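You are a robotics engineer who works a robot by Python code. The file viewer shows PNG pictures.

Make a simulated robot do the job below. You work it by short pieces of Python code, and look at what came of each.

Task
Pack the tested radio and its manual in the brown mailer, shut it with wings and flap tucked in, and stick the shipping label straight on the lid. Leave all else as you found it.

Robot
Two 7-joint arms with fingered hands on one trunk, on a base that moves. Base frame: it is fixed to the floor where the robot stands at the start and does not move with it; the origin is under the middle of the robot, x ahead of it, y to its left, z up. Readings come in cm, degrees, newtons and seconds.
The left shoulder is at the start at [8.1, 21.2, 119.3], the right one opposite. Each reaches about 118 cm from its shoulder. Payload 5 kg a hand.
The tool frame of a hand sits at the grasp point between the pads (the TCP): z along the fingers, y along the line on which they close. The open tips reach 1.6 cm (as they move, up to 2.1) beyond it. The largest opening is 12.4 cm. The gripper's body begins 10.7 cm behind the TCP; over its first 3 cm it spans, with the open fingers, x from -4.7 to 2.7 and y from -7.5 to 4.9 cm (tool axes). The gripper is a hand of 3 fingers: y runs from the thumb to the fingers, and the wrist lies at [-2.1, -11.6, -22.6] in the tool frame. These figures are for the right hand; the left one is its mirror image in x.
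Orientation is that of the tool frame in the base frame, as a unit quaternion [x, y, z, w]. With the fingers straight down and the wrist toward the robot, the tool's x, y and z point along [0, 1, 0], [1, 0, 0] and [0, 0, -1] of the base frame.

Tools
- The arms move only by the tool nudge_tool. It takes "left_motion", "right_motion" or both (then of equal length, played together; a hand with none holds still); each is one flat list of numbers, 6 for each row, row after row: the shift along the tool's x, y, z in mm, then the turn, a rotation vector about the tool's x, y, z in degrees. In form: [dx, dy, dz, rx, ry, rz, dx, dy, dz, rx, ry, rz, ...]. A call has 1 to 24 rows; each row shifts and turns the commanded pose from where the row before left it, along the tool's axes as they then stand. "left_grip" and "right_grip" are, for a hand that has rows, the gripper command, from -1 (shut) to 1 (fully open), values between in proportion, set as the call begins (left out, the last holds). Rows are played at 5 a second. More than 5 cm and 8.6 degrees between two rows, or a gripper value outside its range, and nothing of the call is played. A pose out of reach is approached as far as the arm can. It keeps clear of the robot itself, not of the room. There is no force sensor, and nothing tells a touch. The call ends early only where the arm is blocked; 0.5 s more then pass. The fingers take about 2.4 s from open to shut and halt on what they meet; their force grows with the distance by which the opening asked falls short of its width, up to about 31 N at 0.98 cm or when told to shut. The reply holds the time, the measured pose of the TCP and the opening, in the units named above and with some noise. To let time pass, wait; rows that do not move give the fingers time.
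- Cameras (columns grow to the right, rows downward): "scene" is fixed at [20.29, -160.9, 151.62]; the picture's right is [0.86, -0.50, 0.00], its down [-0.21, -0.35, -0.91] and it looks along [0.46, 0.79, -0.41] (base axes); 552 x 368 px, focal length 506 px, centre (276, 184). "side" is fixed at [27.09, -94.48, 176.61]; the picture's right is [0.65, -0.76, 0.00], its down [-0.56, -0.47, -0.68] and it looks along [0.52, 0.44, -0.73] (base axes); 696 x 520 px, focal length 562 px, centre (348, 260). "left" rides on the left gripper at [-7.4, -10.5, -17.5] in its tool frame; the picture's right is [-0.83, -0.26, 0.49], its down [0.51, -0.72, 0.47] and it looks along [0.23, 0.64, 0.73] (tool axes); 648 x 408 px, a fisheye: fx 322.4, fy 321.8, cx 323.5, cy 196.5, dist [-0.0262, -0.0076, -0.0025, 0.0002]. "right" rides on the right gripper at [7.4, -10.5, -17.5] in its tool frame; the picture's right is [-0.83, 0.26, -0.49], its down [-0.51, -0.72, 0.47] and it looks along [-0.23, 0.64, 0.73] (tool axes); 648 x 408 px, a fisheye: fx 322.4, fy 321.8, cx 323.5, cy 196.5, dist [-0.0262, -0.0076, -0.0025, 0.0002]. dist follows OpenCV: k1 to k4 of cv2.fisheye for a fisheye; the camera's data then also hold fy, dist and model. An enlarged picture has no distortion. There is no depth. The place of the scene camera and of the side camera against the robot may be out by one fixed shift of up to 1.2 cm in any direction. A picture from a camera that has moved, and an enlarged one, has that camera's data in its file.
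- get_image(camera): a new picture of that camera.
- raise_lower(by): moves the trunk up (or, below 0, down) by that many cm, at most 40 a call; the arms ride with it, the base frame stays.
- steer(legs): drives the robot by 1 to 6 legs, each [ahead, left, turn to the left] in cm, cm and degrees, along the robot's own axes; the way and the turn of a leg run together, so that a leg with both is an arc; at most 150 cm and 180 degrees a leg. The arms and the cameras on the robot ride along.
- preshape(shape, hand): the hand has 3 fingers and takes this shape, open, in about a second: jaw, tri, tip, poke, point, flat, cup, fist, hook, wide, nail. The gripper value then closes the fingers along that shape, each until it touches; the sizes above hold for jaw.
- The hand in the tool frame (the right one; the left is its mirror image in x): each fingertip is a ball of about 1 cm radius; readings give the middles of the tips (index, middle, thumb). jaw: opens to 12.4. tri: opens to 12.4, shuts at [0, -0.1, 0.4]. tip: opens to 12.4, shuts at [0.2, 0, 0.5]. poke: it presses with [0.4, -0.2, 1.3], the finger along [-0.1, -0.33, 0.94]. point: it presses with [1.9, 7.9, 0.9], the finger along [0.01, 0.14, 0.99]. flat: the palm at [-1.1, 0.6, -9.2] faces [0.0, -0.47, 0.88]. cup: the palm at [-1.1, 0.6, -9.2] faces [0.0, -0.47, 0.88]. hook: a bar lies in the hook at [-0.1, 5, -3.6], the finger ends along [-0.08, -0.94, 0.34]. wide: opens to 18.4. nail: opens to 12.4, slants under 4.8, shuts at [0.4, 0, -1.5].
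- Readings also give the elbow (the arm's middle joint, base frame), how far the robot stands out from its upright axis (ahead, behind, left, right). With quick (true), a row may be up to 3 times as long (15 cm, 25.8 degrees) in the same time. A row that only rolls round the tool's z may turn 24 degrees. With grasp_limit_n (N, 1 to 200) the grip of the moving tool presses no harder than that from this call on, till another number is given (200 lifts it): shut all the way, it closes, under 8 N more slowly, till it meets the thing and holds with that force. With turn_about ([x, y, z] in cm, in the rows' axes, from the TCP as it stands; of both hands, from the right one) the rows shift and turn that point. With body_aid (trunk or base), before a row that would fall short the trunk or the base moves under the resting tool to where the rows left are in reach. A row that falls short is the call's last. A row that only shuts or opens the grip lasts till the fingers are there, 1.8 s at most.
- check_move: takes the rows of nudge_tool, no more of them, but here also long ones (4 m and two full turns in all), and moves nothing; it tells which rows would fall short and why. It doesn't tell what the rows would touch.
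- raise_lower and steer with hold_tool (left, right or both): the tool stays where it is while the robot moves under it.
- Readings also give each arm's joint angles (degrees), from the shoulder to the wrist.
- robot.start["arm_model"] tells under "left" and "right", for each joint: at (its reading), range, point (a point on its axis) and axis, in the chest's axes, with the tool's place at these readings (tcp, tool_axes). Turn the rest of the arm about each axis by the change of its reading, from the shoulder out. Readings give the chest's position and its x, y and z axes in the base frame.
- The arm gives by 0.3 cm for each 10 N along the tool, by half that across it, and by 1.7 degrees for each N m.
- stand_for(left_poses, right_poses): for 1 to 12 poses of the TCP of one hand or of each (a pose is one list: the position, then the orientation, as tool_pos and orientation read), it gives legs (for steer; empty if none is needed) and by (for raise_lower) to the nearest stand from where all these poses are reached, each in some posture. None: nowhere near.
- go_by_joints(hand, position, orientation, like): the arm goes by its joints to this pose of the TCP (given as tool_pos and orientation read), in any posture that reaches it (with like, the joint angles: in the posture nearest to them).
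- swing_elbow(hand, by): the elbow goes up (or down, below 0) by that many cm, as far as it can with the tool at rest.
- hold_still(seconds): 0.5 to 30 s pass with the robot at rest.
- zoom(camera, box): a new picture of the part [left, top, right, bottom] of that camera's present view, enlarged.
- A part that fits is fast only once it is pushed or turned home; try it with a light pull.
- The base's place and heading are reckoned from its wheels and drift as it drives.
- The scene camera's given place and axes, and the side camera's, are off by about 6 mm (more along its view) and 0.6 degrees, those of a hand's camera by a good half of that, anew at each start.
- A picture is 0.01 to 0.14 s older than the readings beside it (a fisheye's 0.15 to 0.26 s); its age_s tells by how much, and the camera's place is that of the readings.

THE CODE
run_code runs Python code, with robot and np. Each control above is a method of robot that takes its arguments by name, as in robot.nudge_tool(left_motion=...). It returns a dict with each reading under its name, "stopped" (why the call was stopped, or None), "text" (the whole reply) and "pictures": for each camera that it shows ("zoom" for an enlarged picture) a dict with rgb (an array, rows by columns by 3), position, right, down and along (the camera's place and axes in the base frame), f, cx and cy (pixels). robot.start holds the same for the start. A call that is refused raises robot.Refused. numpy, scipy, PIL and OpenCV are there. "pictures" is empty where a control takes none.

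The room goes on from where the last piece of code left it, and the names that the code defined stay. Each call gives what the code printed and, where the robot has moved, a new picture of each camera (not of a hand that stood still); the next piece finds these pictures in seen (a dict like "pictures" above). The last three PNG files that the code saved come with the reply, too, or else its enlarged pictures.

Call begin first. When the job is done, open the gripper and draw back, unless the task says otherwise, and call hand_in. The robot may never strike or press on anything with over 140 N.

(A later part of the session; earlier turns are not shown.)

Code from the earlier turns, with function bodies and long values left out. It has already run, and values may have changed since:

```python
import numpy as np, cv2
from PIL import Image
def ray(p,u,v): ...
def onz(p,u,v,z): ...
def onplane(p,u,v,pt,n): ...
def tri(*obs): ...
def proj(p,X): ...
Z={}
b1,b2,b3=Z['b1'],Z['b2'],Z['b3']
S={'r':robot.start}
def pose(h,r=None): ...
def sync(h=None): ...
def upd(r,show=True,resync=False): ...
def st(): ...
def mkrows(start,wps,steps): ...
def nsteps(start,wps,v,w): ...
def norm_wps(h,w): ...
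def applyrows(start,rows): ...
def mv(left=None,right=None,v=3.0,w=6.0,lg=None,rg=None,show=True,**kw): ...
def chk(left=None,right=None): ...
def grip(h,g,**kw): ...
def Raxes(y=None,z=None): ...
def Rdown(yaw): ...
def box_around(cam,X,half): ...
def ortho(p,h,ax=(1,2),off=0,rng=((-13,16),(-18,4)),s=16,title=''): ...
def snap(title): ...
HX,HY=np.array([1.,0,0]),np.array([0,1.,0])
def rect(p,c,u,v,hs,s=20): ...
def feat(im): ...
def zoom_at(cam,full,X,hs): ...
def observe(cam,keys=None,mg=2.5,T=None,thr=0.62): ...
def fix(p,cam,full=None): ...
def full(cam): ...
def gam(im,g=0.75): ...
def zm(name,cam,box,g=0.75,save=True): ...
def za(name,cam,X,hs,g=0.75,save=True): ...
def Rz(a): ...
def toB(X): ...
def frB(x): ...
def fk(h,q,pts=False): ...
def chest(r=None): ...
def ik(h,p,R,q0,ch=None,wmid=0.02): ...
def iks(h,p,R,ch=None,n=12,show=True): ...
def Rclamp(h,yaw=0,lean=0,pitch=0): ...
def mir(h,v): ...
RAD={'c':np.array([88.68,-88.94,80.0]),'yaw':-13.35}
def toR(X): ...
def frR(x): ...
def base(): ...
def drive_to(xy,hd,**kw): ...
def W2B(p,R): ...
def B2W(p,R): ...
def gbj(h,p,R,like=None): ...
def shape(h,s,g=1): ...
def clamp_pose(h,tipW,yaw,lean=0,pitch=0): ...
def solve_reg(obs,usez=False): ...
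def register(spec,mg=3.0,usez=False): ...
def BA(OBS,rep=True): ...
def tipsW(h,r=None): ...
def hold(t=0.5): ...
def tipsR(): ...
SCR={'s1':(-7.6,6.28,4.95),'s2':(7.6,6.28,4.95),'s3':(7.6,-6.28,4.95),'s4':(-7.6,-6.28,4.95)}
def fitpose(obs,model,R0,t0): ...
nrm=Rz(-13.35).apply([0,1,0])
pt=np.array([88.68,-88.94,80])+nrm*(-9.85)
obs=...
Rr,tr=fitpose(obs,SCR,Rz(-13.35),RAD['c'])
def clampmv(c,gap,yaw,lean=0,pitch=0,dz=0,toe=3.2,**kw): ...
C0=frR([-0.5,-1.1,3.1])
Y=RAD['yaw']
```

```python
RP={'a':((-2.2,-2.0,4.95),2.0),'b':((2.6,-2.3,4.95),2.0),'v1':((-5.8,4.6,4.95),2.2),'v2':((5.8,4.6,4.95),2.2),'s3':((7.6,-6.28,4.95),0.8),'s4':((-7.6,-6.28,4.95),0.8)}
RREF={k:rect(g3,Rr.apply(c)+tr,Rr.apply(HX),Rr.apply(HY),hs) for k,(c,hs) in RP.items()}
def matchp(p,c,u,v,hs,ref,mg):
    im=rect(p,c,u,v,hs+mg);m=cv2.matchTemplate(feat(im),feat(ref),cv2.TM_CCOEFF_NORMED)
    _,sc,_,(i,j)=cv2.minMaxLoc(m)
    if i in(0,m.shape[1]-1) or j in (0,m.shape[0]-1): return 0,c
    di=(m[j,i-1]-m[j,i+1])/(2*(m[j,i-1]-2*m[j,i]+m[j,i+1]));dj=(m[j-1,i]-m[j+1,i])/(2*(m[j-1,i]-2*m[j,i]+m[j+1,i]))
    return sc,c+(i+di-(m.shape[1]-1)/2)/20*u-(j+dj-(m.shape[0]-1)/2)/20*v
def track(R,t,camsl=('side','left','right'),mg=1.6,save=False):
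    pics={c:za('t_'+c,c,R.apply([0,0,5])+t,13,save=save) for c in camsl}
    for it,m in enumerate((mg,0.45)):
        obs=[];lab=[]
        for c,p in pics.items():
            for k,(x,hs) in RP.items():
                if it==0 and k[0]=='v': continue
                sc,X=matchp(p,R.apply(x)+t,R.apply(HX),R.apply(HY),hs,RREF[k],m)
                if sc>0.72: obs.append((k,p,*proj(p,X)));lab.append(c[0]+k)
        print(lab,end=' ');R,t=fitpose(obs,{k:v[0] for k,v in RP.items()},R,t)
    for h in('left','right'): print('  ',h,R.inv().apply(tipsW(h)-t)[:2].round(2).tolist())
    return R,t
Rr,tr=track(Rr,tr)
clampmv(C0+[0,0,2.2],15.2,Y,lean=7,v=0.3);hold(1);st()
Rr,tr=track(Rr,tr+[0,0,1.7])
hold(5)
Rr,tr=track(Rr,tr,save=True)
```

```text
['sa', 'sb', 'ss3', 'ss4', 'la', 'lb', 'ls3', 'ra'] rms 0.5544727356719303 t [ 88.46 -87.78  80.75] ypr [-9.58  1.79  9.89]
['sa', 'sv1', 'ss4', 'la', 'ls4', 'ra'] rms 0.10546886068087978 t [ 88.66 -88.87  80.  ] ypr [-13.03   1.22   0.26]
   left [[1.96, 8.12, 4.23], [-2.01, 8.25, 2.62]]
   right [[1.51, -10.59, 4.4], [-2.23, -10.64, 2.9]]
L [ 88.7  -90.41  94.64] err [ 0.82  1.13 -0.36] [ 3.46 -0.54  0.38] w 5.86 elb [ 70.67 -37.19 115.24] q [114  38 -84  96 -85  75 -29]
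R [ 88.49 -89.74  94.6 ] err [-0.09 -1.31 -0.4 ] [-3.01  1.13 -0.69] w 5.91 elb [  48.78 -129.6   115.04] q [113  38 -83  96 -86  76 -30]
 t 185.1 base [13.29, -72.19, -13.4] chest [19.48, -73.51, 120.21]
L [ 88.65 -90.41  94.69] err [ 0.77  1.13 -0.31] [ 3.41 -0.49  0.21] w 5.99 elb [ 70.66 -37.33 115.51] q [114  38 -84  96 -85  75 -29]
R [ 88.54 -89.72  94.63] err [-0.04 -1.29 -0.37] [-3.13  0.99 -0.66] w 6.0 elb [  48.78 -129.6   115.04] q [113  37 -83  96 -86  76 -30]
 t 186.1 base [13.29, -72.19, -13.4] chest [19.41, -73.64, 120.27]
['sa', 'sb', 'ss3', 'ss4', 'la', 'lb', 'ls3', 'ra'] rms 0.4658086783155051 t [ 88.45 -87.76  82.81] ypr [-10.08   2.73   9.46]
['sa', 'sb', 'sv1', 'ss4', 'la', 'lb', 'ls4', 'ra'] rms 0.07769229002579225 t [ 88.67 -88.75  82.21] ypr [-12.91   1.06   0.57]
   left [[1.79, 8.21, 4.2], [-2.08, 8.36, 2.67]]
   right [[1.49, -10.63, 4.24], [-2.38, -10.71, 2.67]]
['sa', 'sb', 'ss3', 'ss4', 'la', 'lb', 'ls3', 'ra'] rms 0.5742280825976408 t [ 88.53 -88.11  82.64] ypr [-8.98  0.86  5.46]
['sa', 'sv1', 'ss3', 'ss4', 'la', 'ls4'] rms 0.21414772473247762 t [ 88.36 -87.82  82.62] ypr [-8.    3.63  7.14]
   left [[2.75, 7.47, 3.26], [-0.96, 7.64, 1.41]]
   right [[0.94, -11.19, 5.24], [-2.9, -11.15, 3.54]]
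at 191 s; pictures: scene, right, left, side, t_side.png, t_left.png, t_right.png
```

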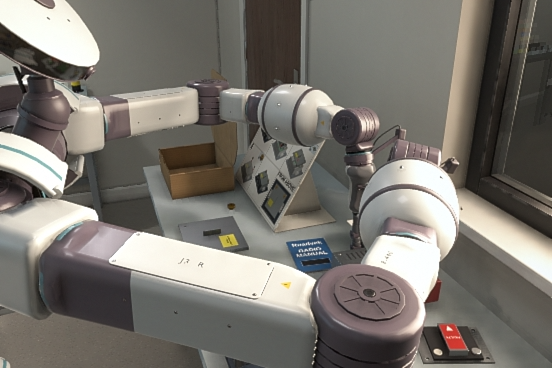

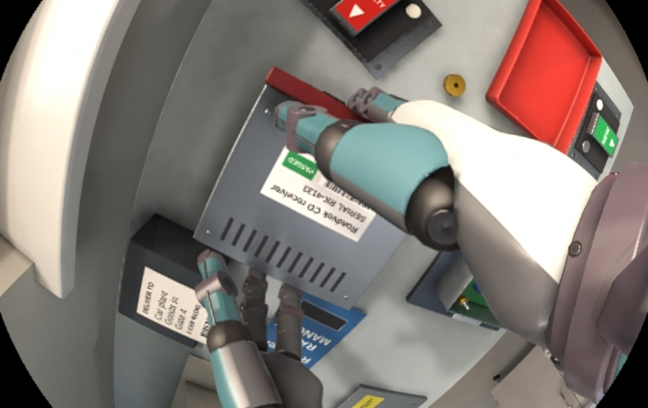

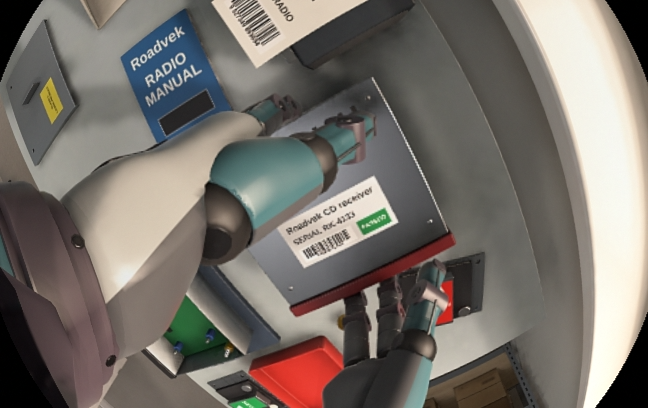

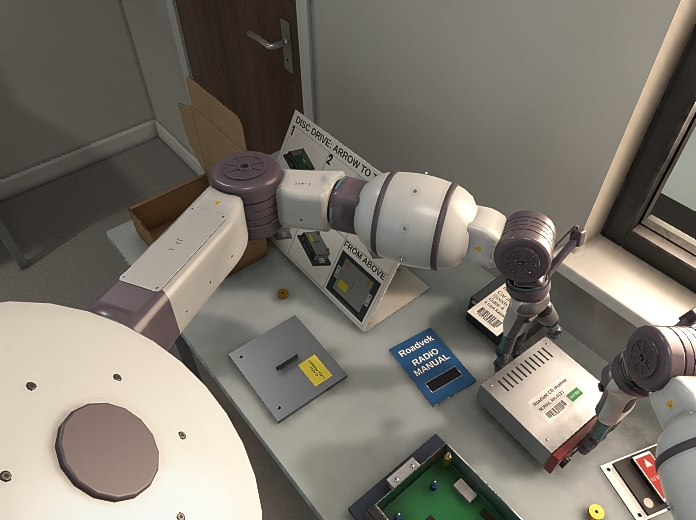

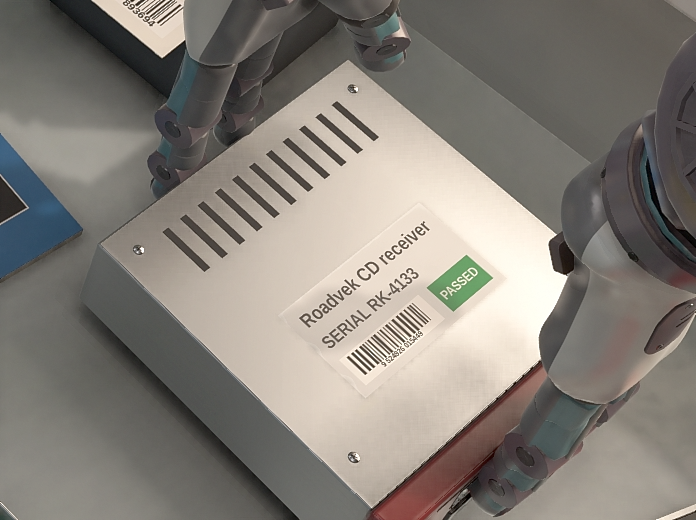

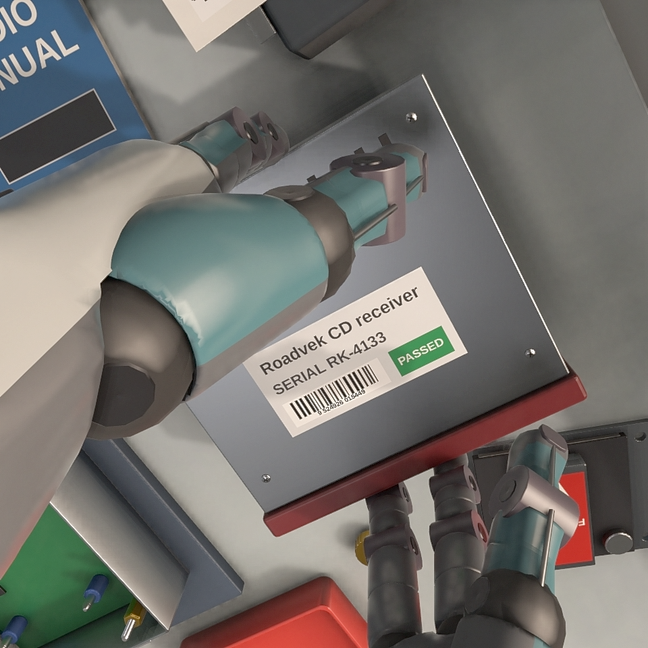

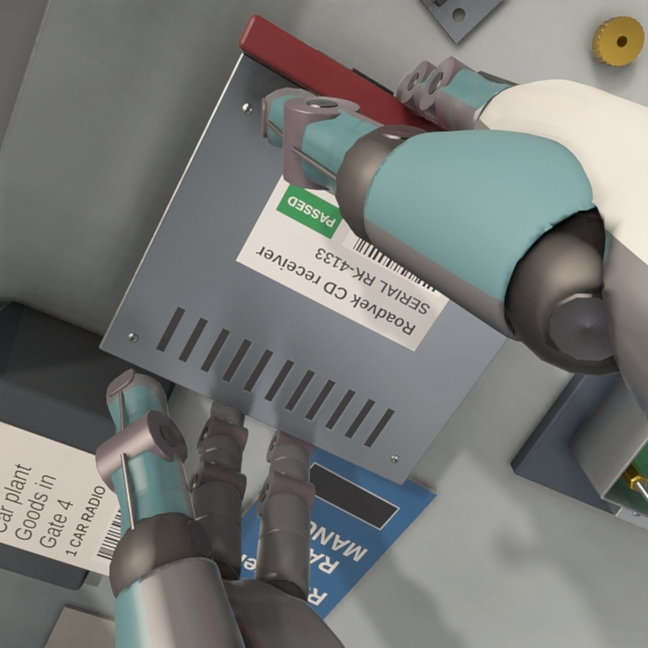

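```python
obs=[('s1',t_side,138,250),('s2',t_side,353,89),('s4',t_side,353,457),('s2',t_left,411,118),('s3',t_left,531,352),('s4',t_left,266,478),('s3',t_right,247,107),('s2',t_right,133,337),('s1',t_right,394,459)]
Rr,tr=fitpose(obs,SCR,Rz(-13),np.array([88.6,-88.8,82.2]))
for h in('left','right'): print('  ',h,Rr.inv().apply(tipsW(h)-tr)[:2].round(2).tolist())
RP={'a':((-2.2,-2.0,4.95),1.6),'b':((2.6,-2.3,4.95),1.6),'s1':(SCR['s1'],0.7),'s2':(SCR['s2'],0.7),'s3':(SCR['s3'],0.7),'s4':(SCR['s4'],0.7)}
VIS={'side':['a','b','s1','s2','s4'],'left':['a','b','s2','s3','s4'],'right':['s1','s2','s3']}
RREF={(c,k):rect(Z['t_'+c],Rr.apply(RP[k][0])+tr,Rr.apply(HX),Rr.apply(HY),RP[k][1]) for c in VIS for k in VIS[c]}
def track(R,t,camsl=('left','right'),mg=0.9,save=False):
    pics={c:za('t_'+c,c,R.apply([0,0,5])+t,13,save=save) for c in camsl}
    obs=[];lab=[]
    for c,p in pics.items():
        for k in VIS[c]:
            x,hs=RP[k];sc,X=matchp(p,R.apply(x)+t,R.apply(HX),R.apply(HY),hs,RREF[c,k],mg)
            if sc>0.6: obs.append((k,p,*proj(p,X)));lab.append(c[0]+k)
    print(lab,end=' ');R,t=fitpose(obs,{k:v[0] for k,v in RP.items()},R,t)
    for h in('left','right'): print('  ',h,R.inv().apply(tipsW(h)-t)[:2].round(2).tolist())
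    return R,t
def relset(R,t):
    p,Rh=B2W(*pose('left'));S['rel']=(Rh.inv()*R,Rh.inv().apply(t-p))
def relget():
    p,Rh=B2W(*pose('left'));return Rh*S['rel'][0],Rh.apply(S['rel'][1])+p
relset(Rr,tr)
hold(10)
Rr,tr=track(*relget())
Image.fromarray(np.zeros((4,4,3),'u1')).save('x.png')
```

```text
rms 0.06788183239539407 t [ 88.86 -88.91  82.16] ypr [-13.03   1.09  -0.13]
   left [[1.56, 8.19, 4.49], [-2.25, 8.25, 2.84]]
   right [[1.38, -10.66, 4.21], [-2.53, -10.75, 2.69]]
['la', 'lb', 'ls3', 'ls4', 'rs1', 'rs3'] rms 0.2546349546881277 t [ 88.2  -88.83  81.68] ypr [-13.68  10.16  -1.9 ]
   left [[1.38, 8.16, 5.21], [-2.14, 8.16, 3.18]]
   right [[1.3, -10.74, 4.74], [-2.21, -10.78, 2.64]]
at 201 s; pictures: scene, left, side
```

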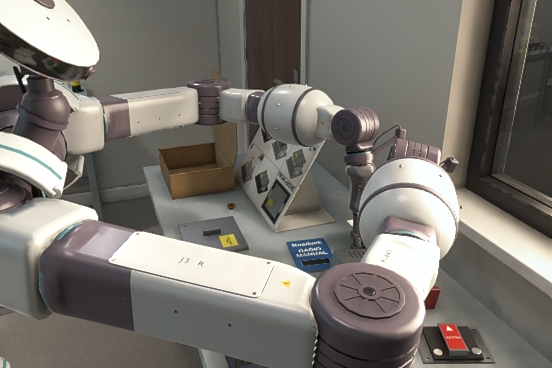

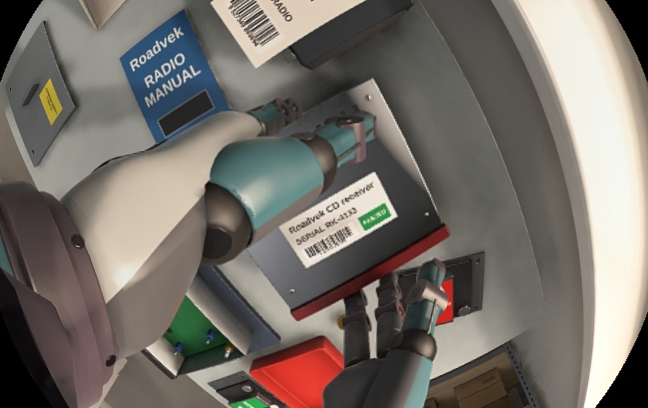

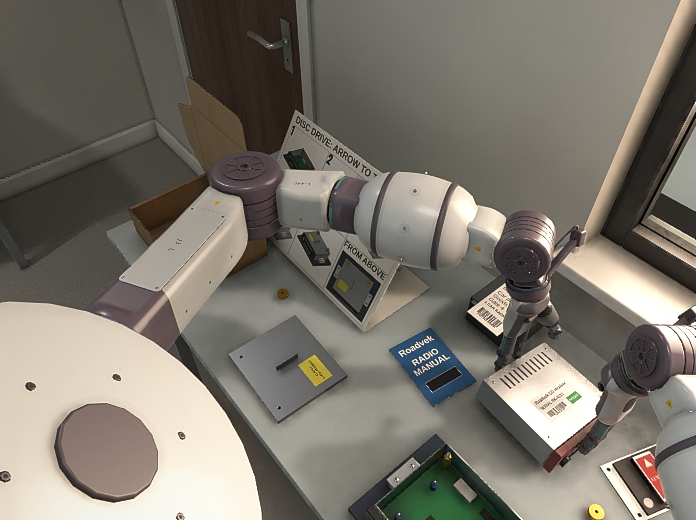

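```python
st();tipsR()
za('g3','side',frR([0,-1,5]),15);za('g1','left',frR([0,-1,6]),13);za('g2','right',frR([0,0,6]),13)
```

```text
L [ 88.62 -90.45  94.59] err [ 0.74  1.09 -0.41] [ 3.55 -0.62  0.02] w 5.99 elb [ 70.93 -36.99 115.87] q [114  38 -84  96 -85  75 -29]
R [ 88.49 -89.76  94.65] err [-0.09 -1.33 -0.35] [-3.69  1.05 -0.39] w 5.92 elb [  49.05 -128.9   114.68] q [114  37 -83  96 -86  76 -30]
 t 201.1 base [13.29, -72.19, -13.4] chest [19.38, -73.64, 120.27]
left [[1.86, 8.3, 6.15], [-1.95, 8.29, 4.77], [6.29, 5.24, 12.65]] [[-2.51, 12.24, -3.47], [1.3, 13.5, -2.88], [-6.76, 4.99, -4.3]]
right [[1.55, -10.6, 6.32], [-2.27, -10.66, 4.87], [5.86, -7.54, 12.8]] [[2.54, 12.15, -3.47], [-1.27, 13.52, -2.92], [6.65, 4.92, -4.3]]
at 201 s; pictures: g3.png, g1.png, g2.png
```

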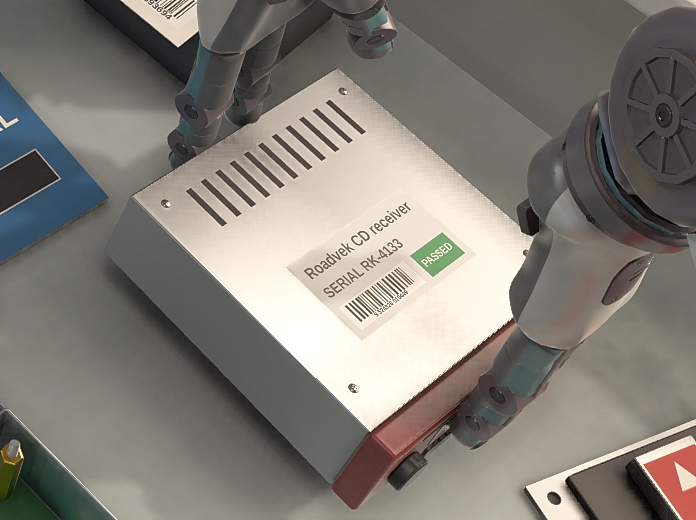

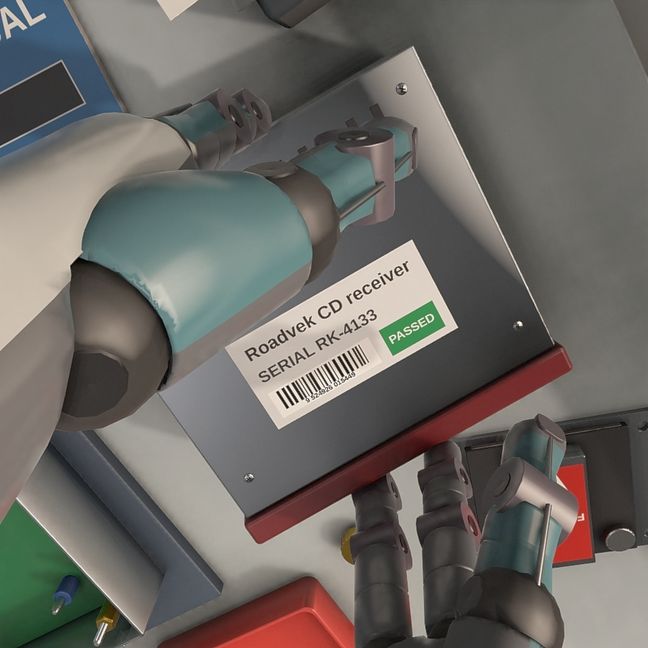

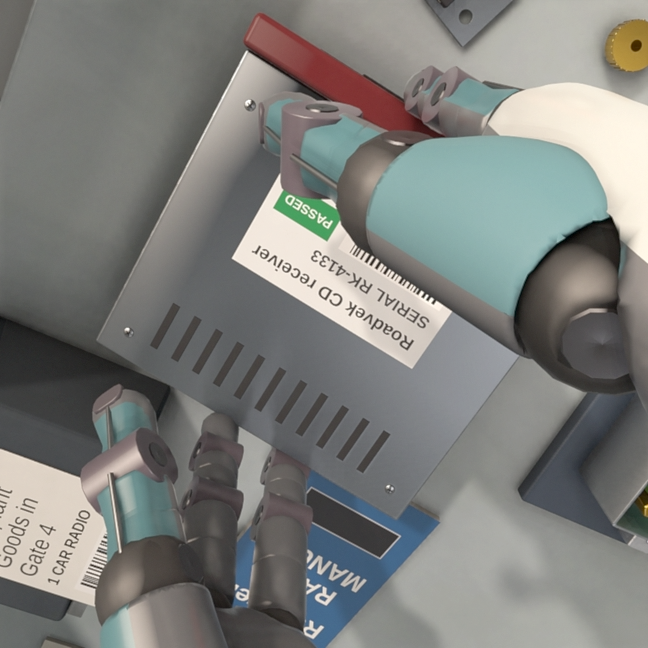

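```python
clampmv(C0+[0,0,0.55],15.2,Y,lean=7,v=0.15,show=False)
clampmv(C0+[0,0,0.5],18.2,Y,lean=4,v=0.2,show=False)
clampmv(C0+[0,0,0.4],21.5,Y,lean=3,v=0.3);hold();tipsR()
Rr,tr=track(Rz(-13),np.array([88.6,-88.9,80.05]),('side','left','right'),save=True)
```

```text
L [ 88.75 -89.31  92.57] err [ 0.28 -0.21  0.03] [-0.2  -0.08 -0.19] w 6.02 elb [ 70.4  -36.38 114.49] q [113  38 -85  96 -86  74 -31]
R [ 88.1  -90.85  92.63] err [0.03 0.03 0.09] [ 0.25 -0.04  0.27] w 5.99 elb [  48.28 -129.75  114.19] q [112  38 -84  96 -86  75 -32]
 t 207.2 base [13.28, -72.19, -13.4] chest [19.31, -73.47, 120.42]
left [[1.92, 9.4, 4.16], [-2.07, 9.65, 2.76], [6.21, 6.34, 10.66]] [[-2.62, 12.21, -3.42], [1.36, 13.62, -3.02], [-6.76, 4.99, -4.3]]
right [[1.48, -11.81, 4.27], [-2.24, -11.85, 2.75], [5.8, -8.62, 10.75]] [[2.51, 12.2, -3.55], [-1.21, 13.6, -2.9], [6.65, 4.92, -4.3]]
['sa', 'sb', 'ss1', 'ss2', 'ss4', 'la', 'lb', 'ls3', 'ls4', 'rs1', 'rs2'] rms 0.06146202244463003 t [ 88.92 -89.05  80.03] ypr [-14.32  -0.06  -0.4 ]
   left [[1.41, 9.45, 4.34], [-2.59, 9.61, 2.95]]
   right [[1.51, -11.76, 4.31], [-2.22, -11.89, 2.79]]
at 208 s; pictures: scene, right, left, side, t_side.png, t_left.png, t_right.png
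```

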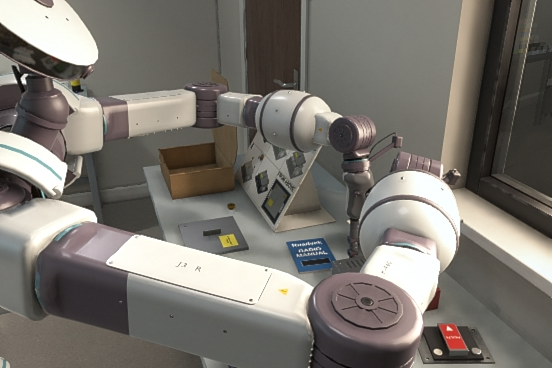

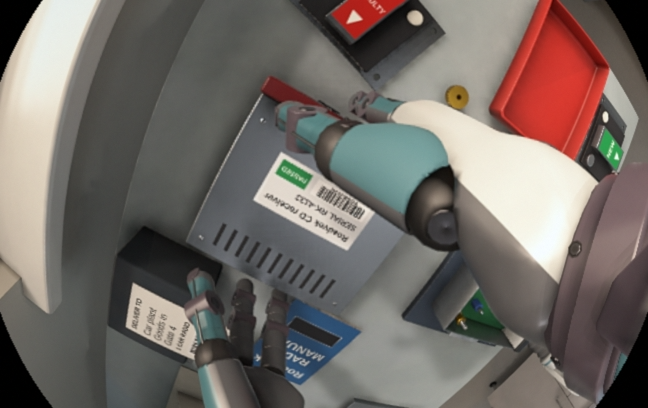

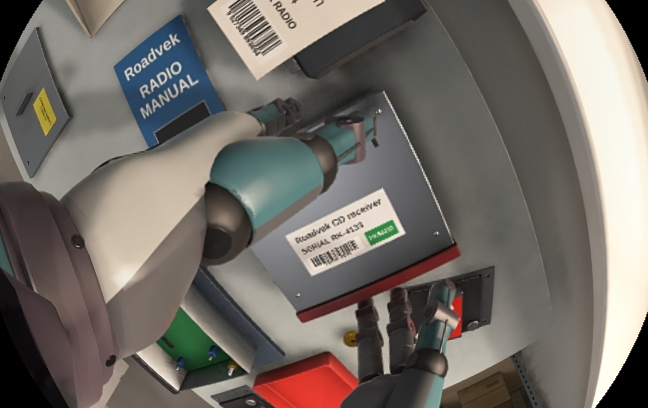

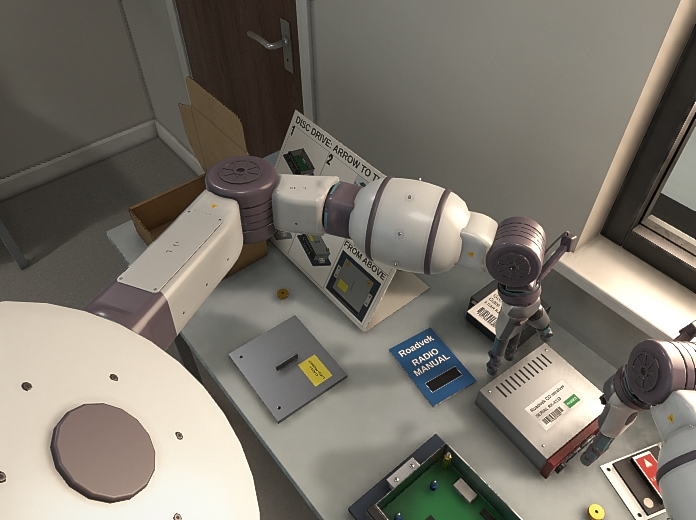

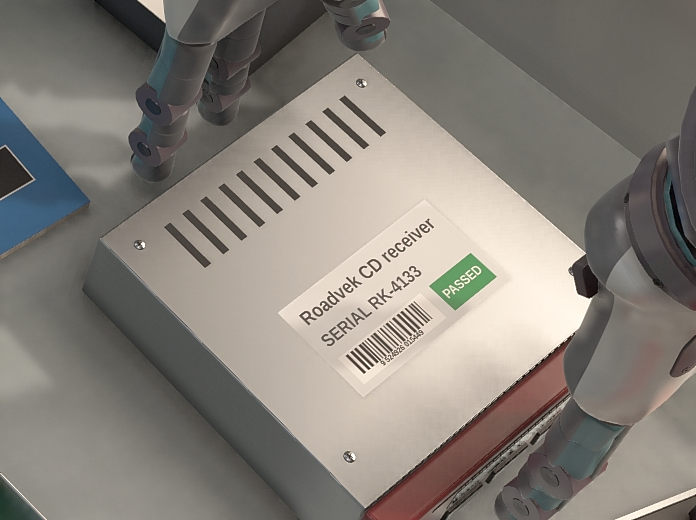

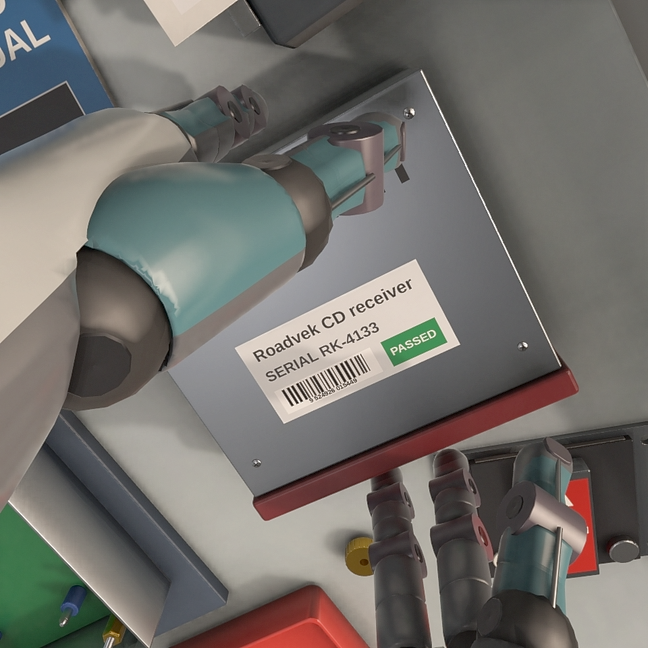

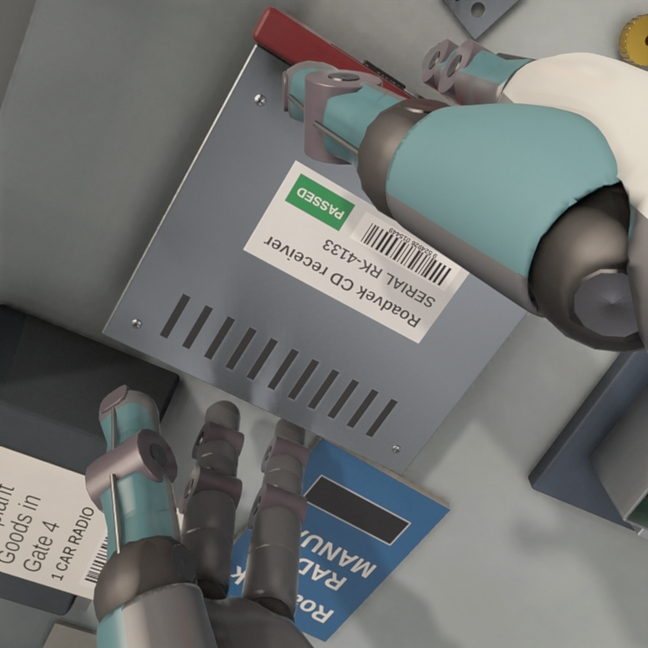

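```python
RAD['c']=np.r_[tr[:2],80.05];RAD['yaw']=Y=Rr.as_euler('ZYX',degrees=True)[0]
C0=frR([-0.2,-1.15,3.1])
def grip2(gl,gr,n=1,**kw):
    r=robot.nudge_tool(left_motion=[0]*6*n,right_motion=[0]*6*n,left_grip=float(gl),right_grip=float(gr),**kw);upd(r);return r
clampmv(C0,21.3,Y,lean=2,v=0.4,show=False)
clampmv(C0,18.8,Y,lean=2,v=0.3);tipsR()
grip2(0.4,0.4,5);tipsR()
hold(2);st();tipsR()
clampmv(C0,17.4,Y,lean=3,v=0.2);hold(1);tipsR()
Image.fromarray(np.zeros((4,4,3),'u1')).save('x.png')
```

```text
L [ 89.01 -90.78  91.75] err [ 0.37 -0.01 -0.11] [0.1  0.01 0.33] w 5.97 elb [ 71.27 -38.08 114.48] q [113  36 -85  94 -87  75 -31]
R [ 88.98 -89.87  91.93] err [ 0.05 -0.24  0.07] [-0.1  -0.1   0.17] w 5.98 elb [  49.31 -128.73  114.07] q [112  36 -85  95 -88  75 -29]
 t 210.2 base [13.29, -72.19, -13.4] chest [19.33, -73.49, 120.42]
left [[2.09, 8.41, 3.72], [-1.88, 8.52, 2.27], [6.47, 5.13, 10.07]] [[-2.59, 12.23, -3.57], [1.36, 13.62, -3.02], [-6.76, 4.99, -4.3]]
right [[1.85, -10.87, 3.88], [-1.94, -10.98, 2.48], [6.17, -7.47, 10.32]] [[2.5, 12.27, -3.59], [-1.28, 13.59, -3.04], [6.65, 4.92, -4.3]]
L [ 89.26 -90.13  91.59] err [ 0.62  0.64 -0.27] [ 2.28 -0.3   0.64] w 4.73 elb [ 71.11 -38.42 114.51] q [113  36 -86  94 -88  76 -31]
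R [ 88.82 -90.62  91.58] err [-0.11 -0.99 -0.28] [-2.03  0.47 -0.35] w 4.84 elb [  49.09 -128.62  114.54] q [113  36 -86  95 -88  76 -29]
 t 216.5 base [13.29, -72.19, -13.4] chest [19.27, -73.68, 120.4]
left [[2.05, 8.25, 4.06], [-1.77, 8.25, 2.49], [5.4, 6.61, 9.77]] [[-2.48, 11.44, -2.71], [1.33, 12.85, -1.96], [-5.7, 5.76, -4.69]]
right [[1.84, -10.7, 3.89], [-2.06, -10.71, 2.5], [4.96, -9.14, 9.73]] [[2.49, 11.53, -2.6], [-1.41, 12.78, -1.98], [5.52, 5.81, -4.71]]
L [ 89.29 -90.11  91.62] err [ 0.65  0.66 -0.24] [ 2.12 -0.39  0.43] w 4.8 elb [ 71.11 -38.42 114.51] q [114  36 -86  94 -88  76 -31]
R [ 88.83 -90.58  91.6 ] err [-0.1  -0.95 -0.26] [-2.19  0.44 -0.24] w 4.84 elb [  49.09 -128.62  114.54] q [113  36 -86  95 -88  76 -29]
 t 218.6 base [13.29, -72.18, -13.4] chest [19.27, -73.67, 120.41]
left [[2.12, 8.25, 4.07], [-1.63, 8.33, 2.58], [5.45, 6.62, 9.79]] [[-2.48, 11.44, -2.71], [1.26, 12.82, -2.07], [-5.7, 5.76, -4.69]]
right [[1.73, -10.73, 3.97], [-2.03, -10.7, 2.54], [4.97, -9.09, 9.78]] [[2.36, 11.54, -2.67], [-1.41, 12.78, -1.98], [5.52, 5.81, -4.71]]
L [ 89.24 -90.39  91.83] err [ 0.74  0.91 -0.21] [ 2.99 -0.66  0.49] w 5.11 elb [ 71.13 -38.65 114.65] q [113  36 -86  93 -88  76 -30]
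R [ 88.97 -90.4   91.73] err [-0.09 -1.31 -0.31] [-3.03  1.14 -0.56] w 4.87 elb [  49.74 -128.7   114.72] q [113  36 -86  94 -88  77 -28]
 t 219.7 base [13.29, -72.19, -13.4] chest [19.29, -73.71, 120.4]
left [[2.25, 8.31, 4.14], [-1.6, 8.41, 2.78], [5.55, 6.54, 10.01]] [[-2.5, 11.63, -2.74], [1.34, 12.91, -2.21], [-5.7, 5.76, -4.69]]
right [[1.75, -10.72, 4.18], [-1.88, -10.62, 2.62], [5.04, -8.87, 9.9]] [[2.37, 11.62, -2.9], [-1.26, 12.95, -2.07], [5.52, 5.81, -4.71]]
at 221 s; pictures: scene, right, left, side
```

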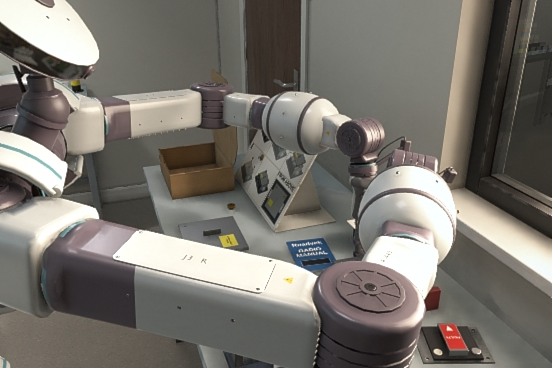

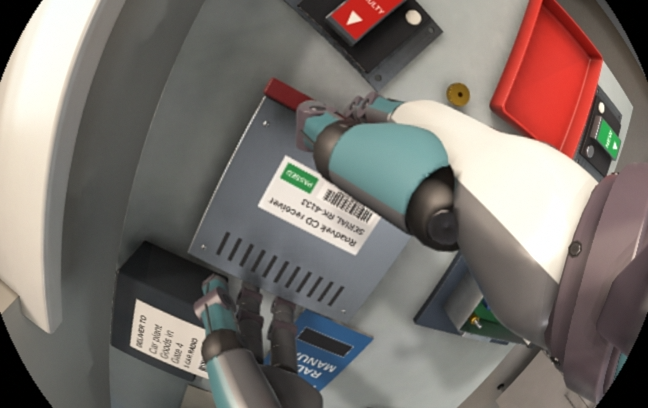

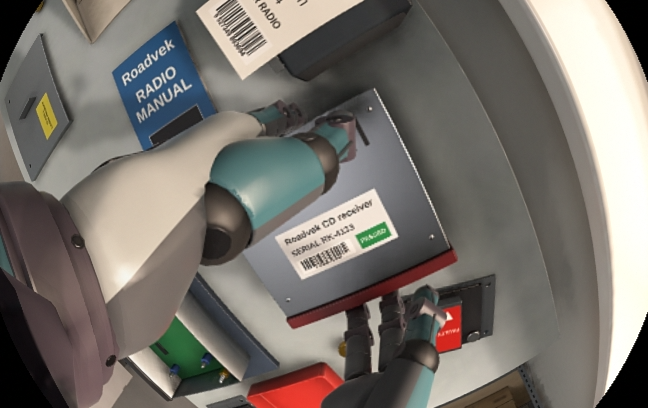

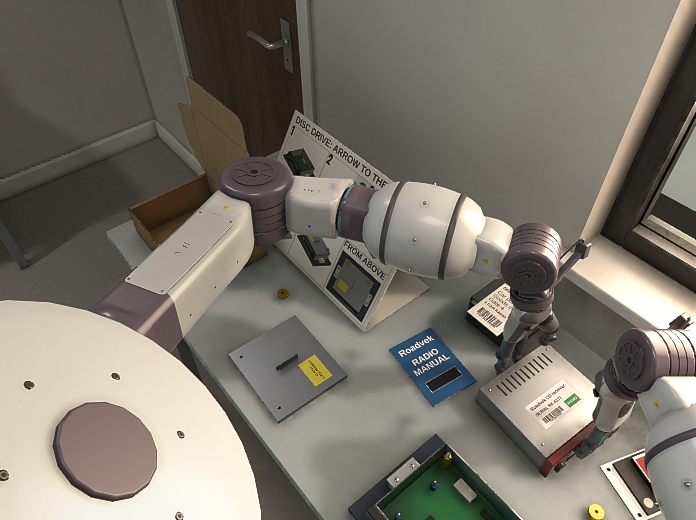

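```python
grip2(-0.2,-0.2,5);tipsR()
hold(2);st();tipsR()
Rr,tr=track(Rr,tr,('side','left','right'))
relset(Rr,tr)
clampmv(C0+[0,0,1.8],17.4,Y,lean=3,v=0.3);hold(1)
Rr,tr=track(*relget(),('side','left','right'))
for i in range(3):
    hold(8);st()
    Rr,tr=track(Rr,tr,('side','left','right'),save=(i==2))
```

```text
L [ 89.4  -90.08  91.79] err [ 0.9   1.22 -0.25] [ 3.49 -0.76  0.64] w 4.66 elb [ 71.21 -38.53 114.45] q [114  36 -86  93 -88  77 -30]
R [ 89.11 -90.52  91.64] err [ 0.05 -1.43 -0.4 ] [-3.46  1.05 -0.5 ] w 5.03 elb [  49.59 -128.51  114.49] q [113  36 -86  94 -88  77 -28]
 t 228.8 base [13.29, -72.19, -13.4] chest [19.31, -73.69, 120.4]
left [[2.18, 8.27, 4.12], [-1.55, 8.3, 2.77], [5.53, 6.71, 10.03]] [[-2.45, 11.53, -2.52], [1.27, 12.77, -1.92], [-5.7, 5.76, -4.69]]
right [[2.03, -10.71, 4.0], [-1.72, -10.81, 2.57], [5.19, -9.0, 9.85]] [[2.47, 11.61, -2.67], [-1.26, 12.95, -2.07], [5.52, 5.81, -4.71]]
L [ 89.4  -90.08  91.79] err [ 0.9   1.22 -0.25] [ 3.49 -0.76  0.64] w 4.66 elb [ 71.21 -38.53 114.45] q [114  36 -86  93 -88  77 -30]
R [ 89.11 -90.51  91.64] err [ 0.05 -1.42 -0.4 ] [-3.46  1.05 -0.5 ] w 5.03 elb [  49.59 -128.51  114.49] q [113  36 -86  94 -88  77 -28]
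 t 230.9 base [13.29, -72.19, -13.4] chest [19.31, -73.69, 120.4]
left [[2.18, 8.27, 4.12], [-1.55, 8.3, 2.77], [5.53, 6.71, 10.03]] [[-2.45, 11.53, -2.52], [1.27, 12.77, -1.92], [-5.7, 5.76, -4.69]]
right [[2.02, -10.7, 4.0], [-1.72, -10.8, 2.57], [5.19, -8.99, 9.85]] [[2.47, 11.61, -2.67], [-1.26, 12.95, -2.07], [5.52, 5.81, -4.71]]
['sa', 'sb', 'ss1', 'ss2', 'ss4', 'la', 'lb', 'ls2', 'ls3', 'ls4', 'rs1', 'rs2'] rms 0.06962076085216132 t [ 89.18 -89.24  80.02] ypr [-14.54  -0.18  -0.32]
   left [[1.87, 8.38, 4.19], [-1.87, 8.4, 2.85]]
   right [[1.78, -10.59, 3.97], [-1.96, -10.69, 2.55]]
L [ 89.33 -90.15  93.35] err [ 0.83  1.15 -0.49] [ 3.35 -0.65  0.58] w 4.64 elb [ 71.21 -38.56 115.5 ] q [114  36 -85  94 -87  78 -30]
R [ 89.1  -90.59  93.51] err [ 0.04 -1.5  -0.33] [-3.32  0.93 -0.56] w 5.01 elb [  49.98 -128.7   115.32] q [114  36 -85  95 -88  78 -28]
 t 232.9 base [13.29, -72.19, -13.4] chest [19.3, -73.69, 120.4]
['sa', 'sb', 'ss1', 'ss2', 'ss4', 'la', 'lb', 'ls3', 'ls4', 'rs1', 'rs2'] rms 0.03364991542307774 t [ 89.05 -89.18  81.85] ypr [-14.33  -0.15  -0.23]
   left [[1.97, 8.34, 4.0], [-1.75, 8.29, 2.52]]
   right [[1.87, -10.63, 4.03], [-1.87, -10.72, 2.61]]
L [ 89.35 -90.14  93.33] err [ 0.85  1.16 -0.51] [ 3.35 -0.65  0.58] w 4.64 elb [ 71.21 -38.56 115.5 ] q [114  36 -85  94 -87  78 -30]
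R [ 89.09 -90.54  93.54] err [ 0.03 -1.45 -0.3 ] [-3.32  0.93 -0.56] w 5.04 elb [  49.98 -128.7   115.32] q [114  36 -85  95 -88  78 -28]
 t 242.6 base [13.29, -72.19, -13.4] chest [19.31, -73.7, 120.4]
['sa', 'sb', 'ss1', 'ss2', 'ss4', 'la', 'lb', 'ls2', 'ls3', 'ls4', 'rs1', 'rs2'] rms 0.046151645502286544 t [ 89.05 -89.19  81.84] ypr [-14.35  -0.14  -0.22]
   left [[1.97, 8.35, 4.01], [-1.74, 8.3, 2.53]]
   right [[1.87, -10.62, 4.04], [-1.87, -10.71, 2.62]]
L [ 89.35 -90.14  93.33] err [ 0.85  1.16 -0.51] [ 3.35 -0.65  0.58] w 4.64 elb [ 71.21 -38.56 115.5 ] q [114  36 -85  94 -87  78 -30]
R [ 89.09 -90.54  93.54] err [ 0.03 -1.45 -0.3 ] [-3.32  0.93 -0.56] w 5.04 elb [  49.98 -128.7   115.32] q [114  36 -85  95 -88  78 -28]
 t 251.2 base [13.29, -72.19, -13.4] chest [19.31, -73.7, 120.4]
['sa', 'sb', 'ss1', 'ss2', 'ss4', 'la', 'lb', 'ls2', 'ls3', 'ls4', 'rs1', 'rs2'] rms 0.04505981975105189 t [ 89.05 -89.19  81.84] ypr [-14.36  -0.16  -0.24]
   left [[1.97, 8.35, 4.01], [-1.75, 8.3, 2.53]]
   right [[1.87, -10.62, 4.04], [-1.87, -10.71, 2.61]]
L [ 89.35 -90.14  93.33] err [ 0.85  1.16 -0.51] [ 3.35 -0.65  0.58] w 4.64 elb [ 71.21 -38.56 115.5 ] q [114  36 -85  94 -87  78 -30]
R [ 89.09 -90.54  93.54] err [ 0.03 -1.45 -0.3 ] [-3.32  0.93 -0.56] w 5.04 elb [  49.98 -128.7   115.32] q [114  36 -85  95 -88  78 -28]
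 t 259.7 base [13.29, -72.19, -13.4] chest [19.31, -73.7, 120.4]
['sa', 'sb', 'ss1', 'ss2', 'ss4', 'la', 'lb', 'ls2', 'ls3', 'ls4', 'rs1', 'rs2'] rms 0.04581391932394005 t [ 89.05 -89.19  81.84] ypr [-14.36  -0.15  -0.24]
   left [[1.97, 8.35, 4.01], [-1.75, 8.3, 2.53]]
   right [[1.87, -10.62, 4.04], [-1.87, -10.71, 2.61]]
at 261 s; pictures: scene, right, left, side, t_side.png, t_left.png, t_right.png
```

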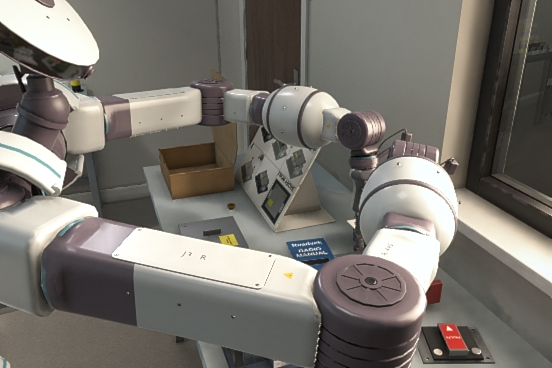

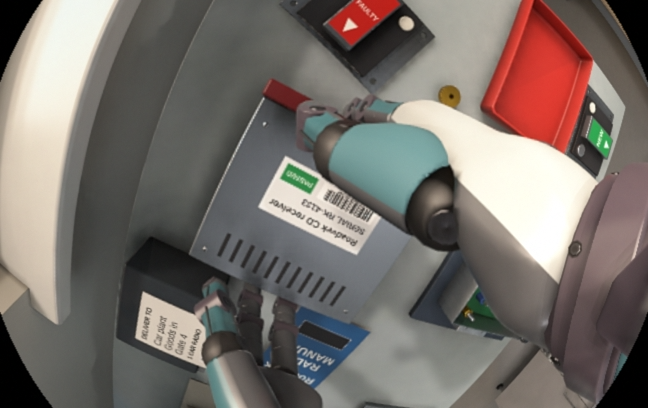

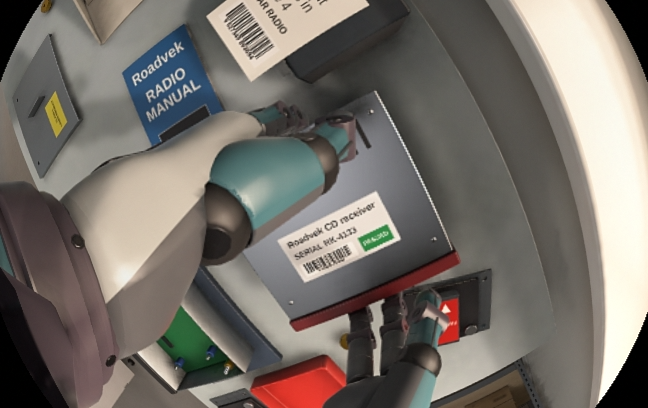

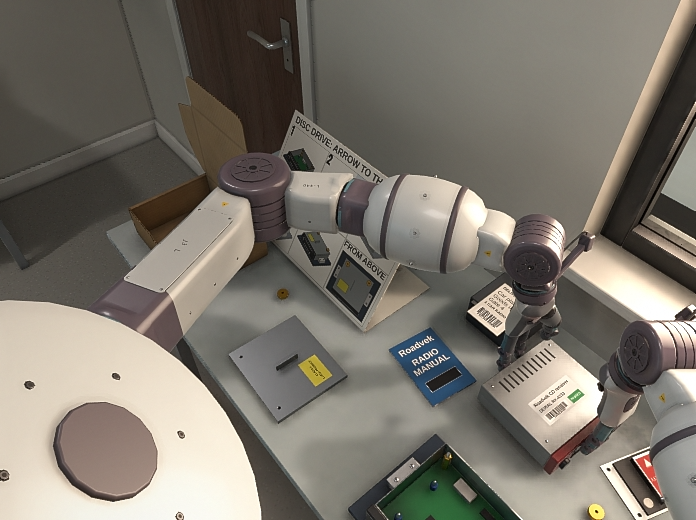

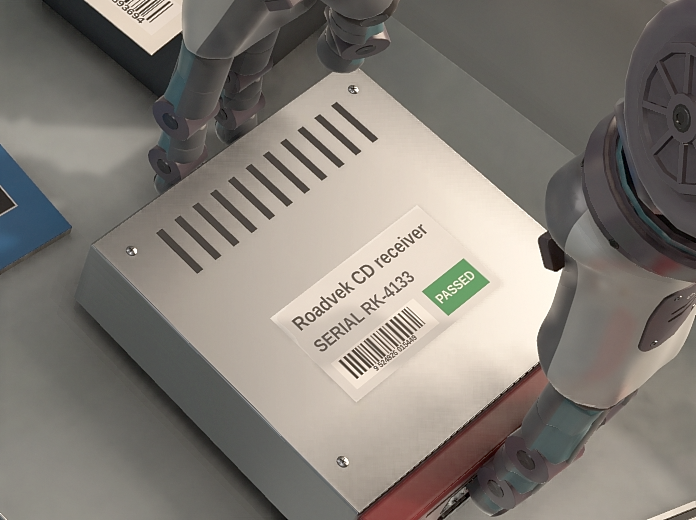

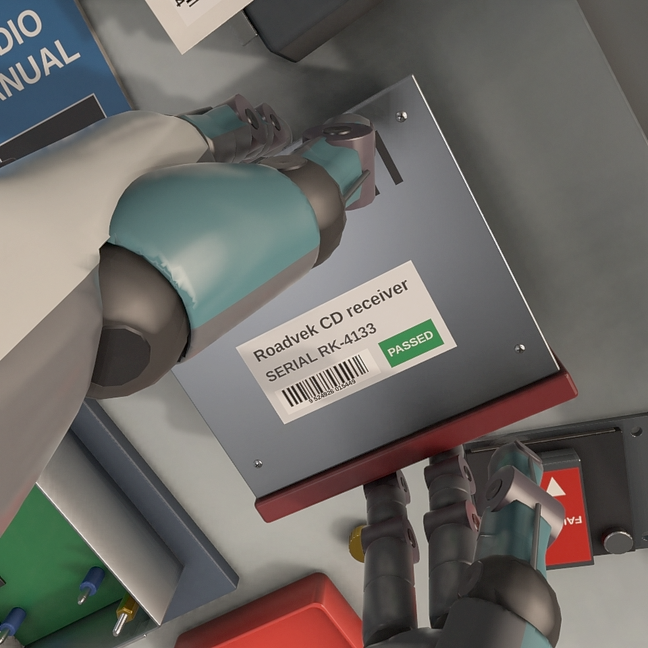

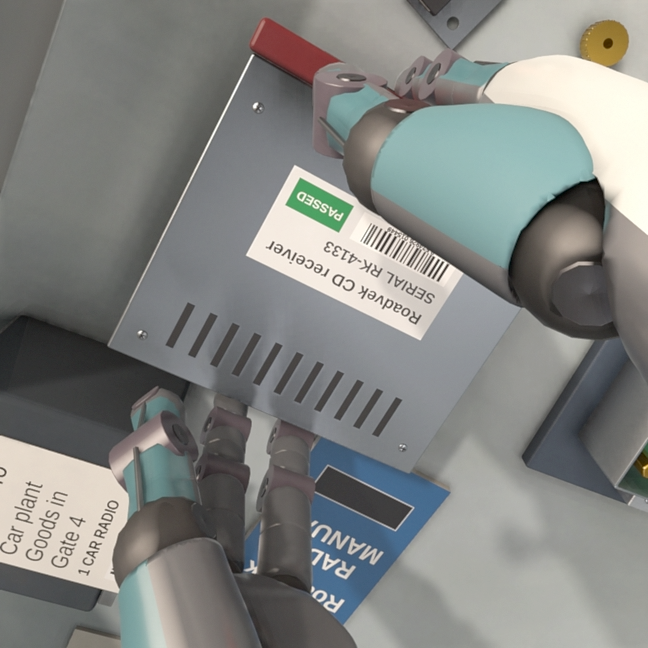

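```python
def orthoF(p,R,t,ax,off,rng,s=30,title='',step=1,g=0.7):
    (a0,a1),(b0,b1)=rng
    A,B=np.meshgrid(np.arange(a0,a1,1/s),np.arange(b1,b0,-1/s))
    T=np.full(A.shape+(3,),float(off));T[...,ax[0]]=A;T[...,ax[1]]=B
    d=R.apply(T.reshape(-1,3))+t-p['position']
    u=(p['cx']+p['f']*(d@p['right'])/(d@p['along'])).reshape(A.shape);v=(p['cy']+p['f']*(d@p['down'])/(d@p['along'])).reshape(A.shape)
    im=gam(cv2.remap(p['rgb'],u.astype('f4'),v.astype('f4'),cv2.INTER_CUBIC),g).copy();ov=im.copy()
    for a in range(int(np.ceil(a0)),int(a1)+1):
        if a%step==0: cv2.line(ov,(int((a-a0)*s),0),(int((a-a0)*s),im.shape[0]),(255,255,0) if a else (255,0,0),1)
    for b in range(int(np.ceil(b0)),int(b1)+1):
        if b%step==0: cv2.line(ov,(0,int((b1-b)*s)),(im.shape[1],int((b1-b)*s)),(255,255,0) if b else (255,0,0),1)
    im=cv2.addWeighted(im,0.78,ov,0.22,0)
    for a in range(int(np.ceil(a0)),int(a1)+1):
        if a%step==0: cv2.putText(im,str(a),(int((a-a0)*s)+1,10),0,0.35,(255,255,0),1)
    for b in range(int(np.ceil(b0)),int(b1)+1):
        if b%step==0: cv2.putText(im,str(b),(0,int((b1-b)*s)-1),0,0.35,(255,255,0),1)
    cv2.putText(im,title,(30,30),0,0.5,(255,255,255),1)
    return im
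def fingerview(R,t):
    za('g1','side',R.apply([-1,9,7])+t,9,save=False);za('g2','side',R.apply([-1,-11,7])+t,9,save=False)
    print('cam in radio frame',R.inv().apply(g1['position']-t))
    Image.fromarray(np.hstack([orthoF(g1,R,t,(1,2),-1.8,((4,16),(-1,16)),s=36),orthoF(g2,R,t,(1,2),-1.9,((-18,-6),(-1,16)),s=36)])).save('fv.png')
fingerview(Rr,tr)
```

```text
cam in radio frame [-58.11 -21.28  94.51]
at 263 s; pictures: fv.png
```

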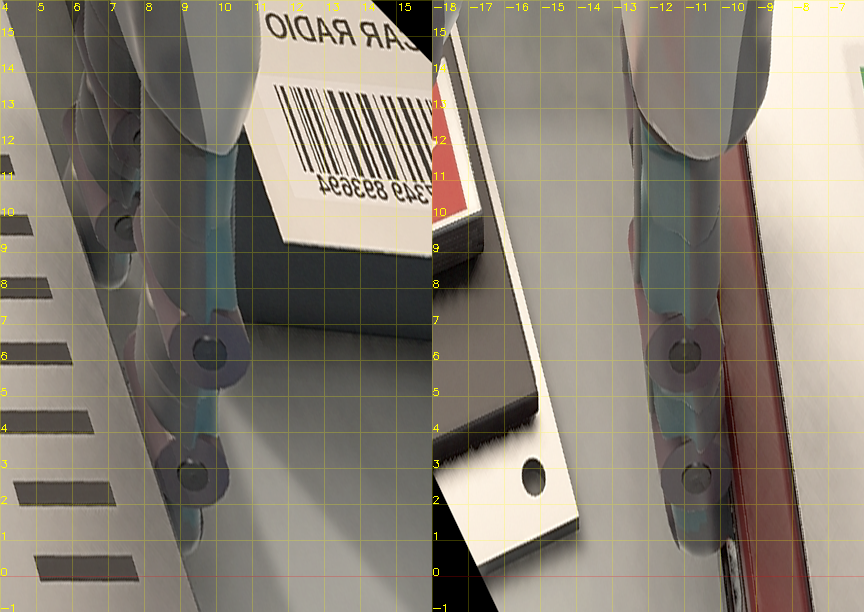

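```python
Image.fromarray(np.hstack([orthoF(t_left,Rr,tr,(0,1),5.45,((-11,11),(-12,9)),s=30),orthoF(t_side,Rr,tr,(0,1),4.95,((-11,11),(-12,9)),s=30)])).save('rv.png')
relset(Rr,tr)
C1=C0+[0,0,13]
clampmv(C1,17.4,Y,lean=3,v=0.8)
C1=C1+Rz(Y).apply([-11,0,0])
clampmv(C1,17.4,Y,lean=3,v=0.8)
Rr,tr=track(*relget());relset(Rr,tr);print(toB(tr))
```

```text
L [ 89.22 -90.29 104.71] err [ 0.72  1.01 -0.33] [ 3.24 -0.74  0.64] w 4.64 elb [ 71.52 -39.2  120.9 ] q [122  35 -82  93 -80  85 -29]
R [ 88.86 -90.66 104.78] err [-0.2  -1.57 -0.26] [-3.22  0.91 -0.55] w 5.04 elb [  50.1  -128.63  120.37] q [122  36 -81  94 -82  85 -27]
 t 268.1 base [13.29, -72.19, -13.4] chest [19.39, -73.75, 120.14]
L [ 78.69 -87.54 104.71] err [ 0.85  1.07 -0.33] [ 3.39 -0.8   0.55] w 4.64 elb [ 69.23 -33.56 121.4 ] q [122  42 -82 111 -81  83 -17]
R [ 78.29 -87.9  104.69] err [-0.1  -1.5  -0.35] [-3.47  0.95 -0.56] w 5.07 elb [  46.12 -132.26  120.92] q [121  42 -81 112 -82  84 -15]
 t 271.3 base [13.28, -72.19, -13.4] chest [19.39, -73.75, 120.51]
['la', 'lb', 'ls3', 'ls4', 'rs1', 'rs2'] rms 0.04284446923620228 t [ 78.45 -86.43  92.99] ypr [-14.28  -0.36   0.4 ]
   left [[1.94, 8.34, 4.15], [-1.71, 8.2, 2.69]]
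   right [[1.71, -10.73, 4.18], [-2.08, -10.66, 2.86]]
[ 26.62 -77.01  12.79]
at 272 s; pictures: scene, right, left, side, rv.png
```

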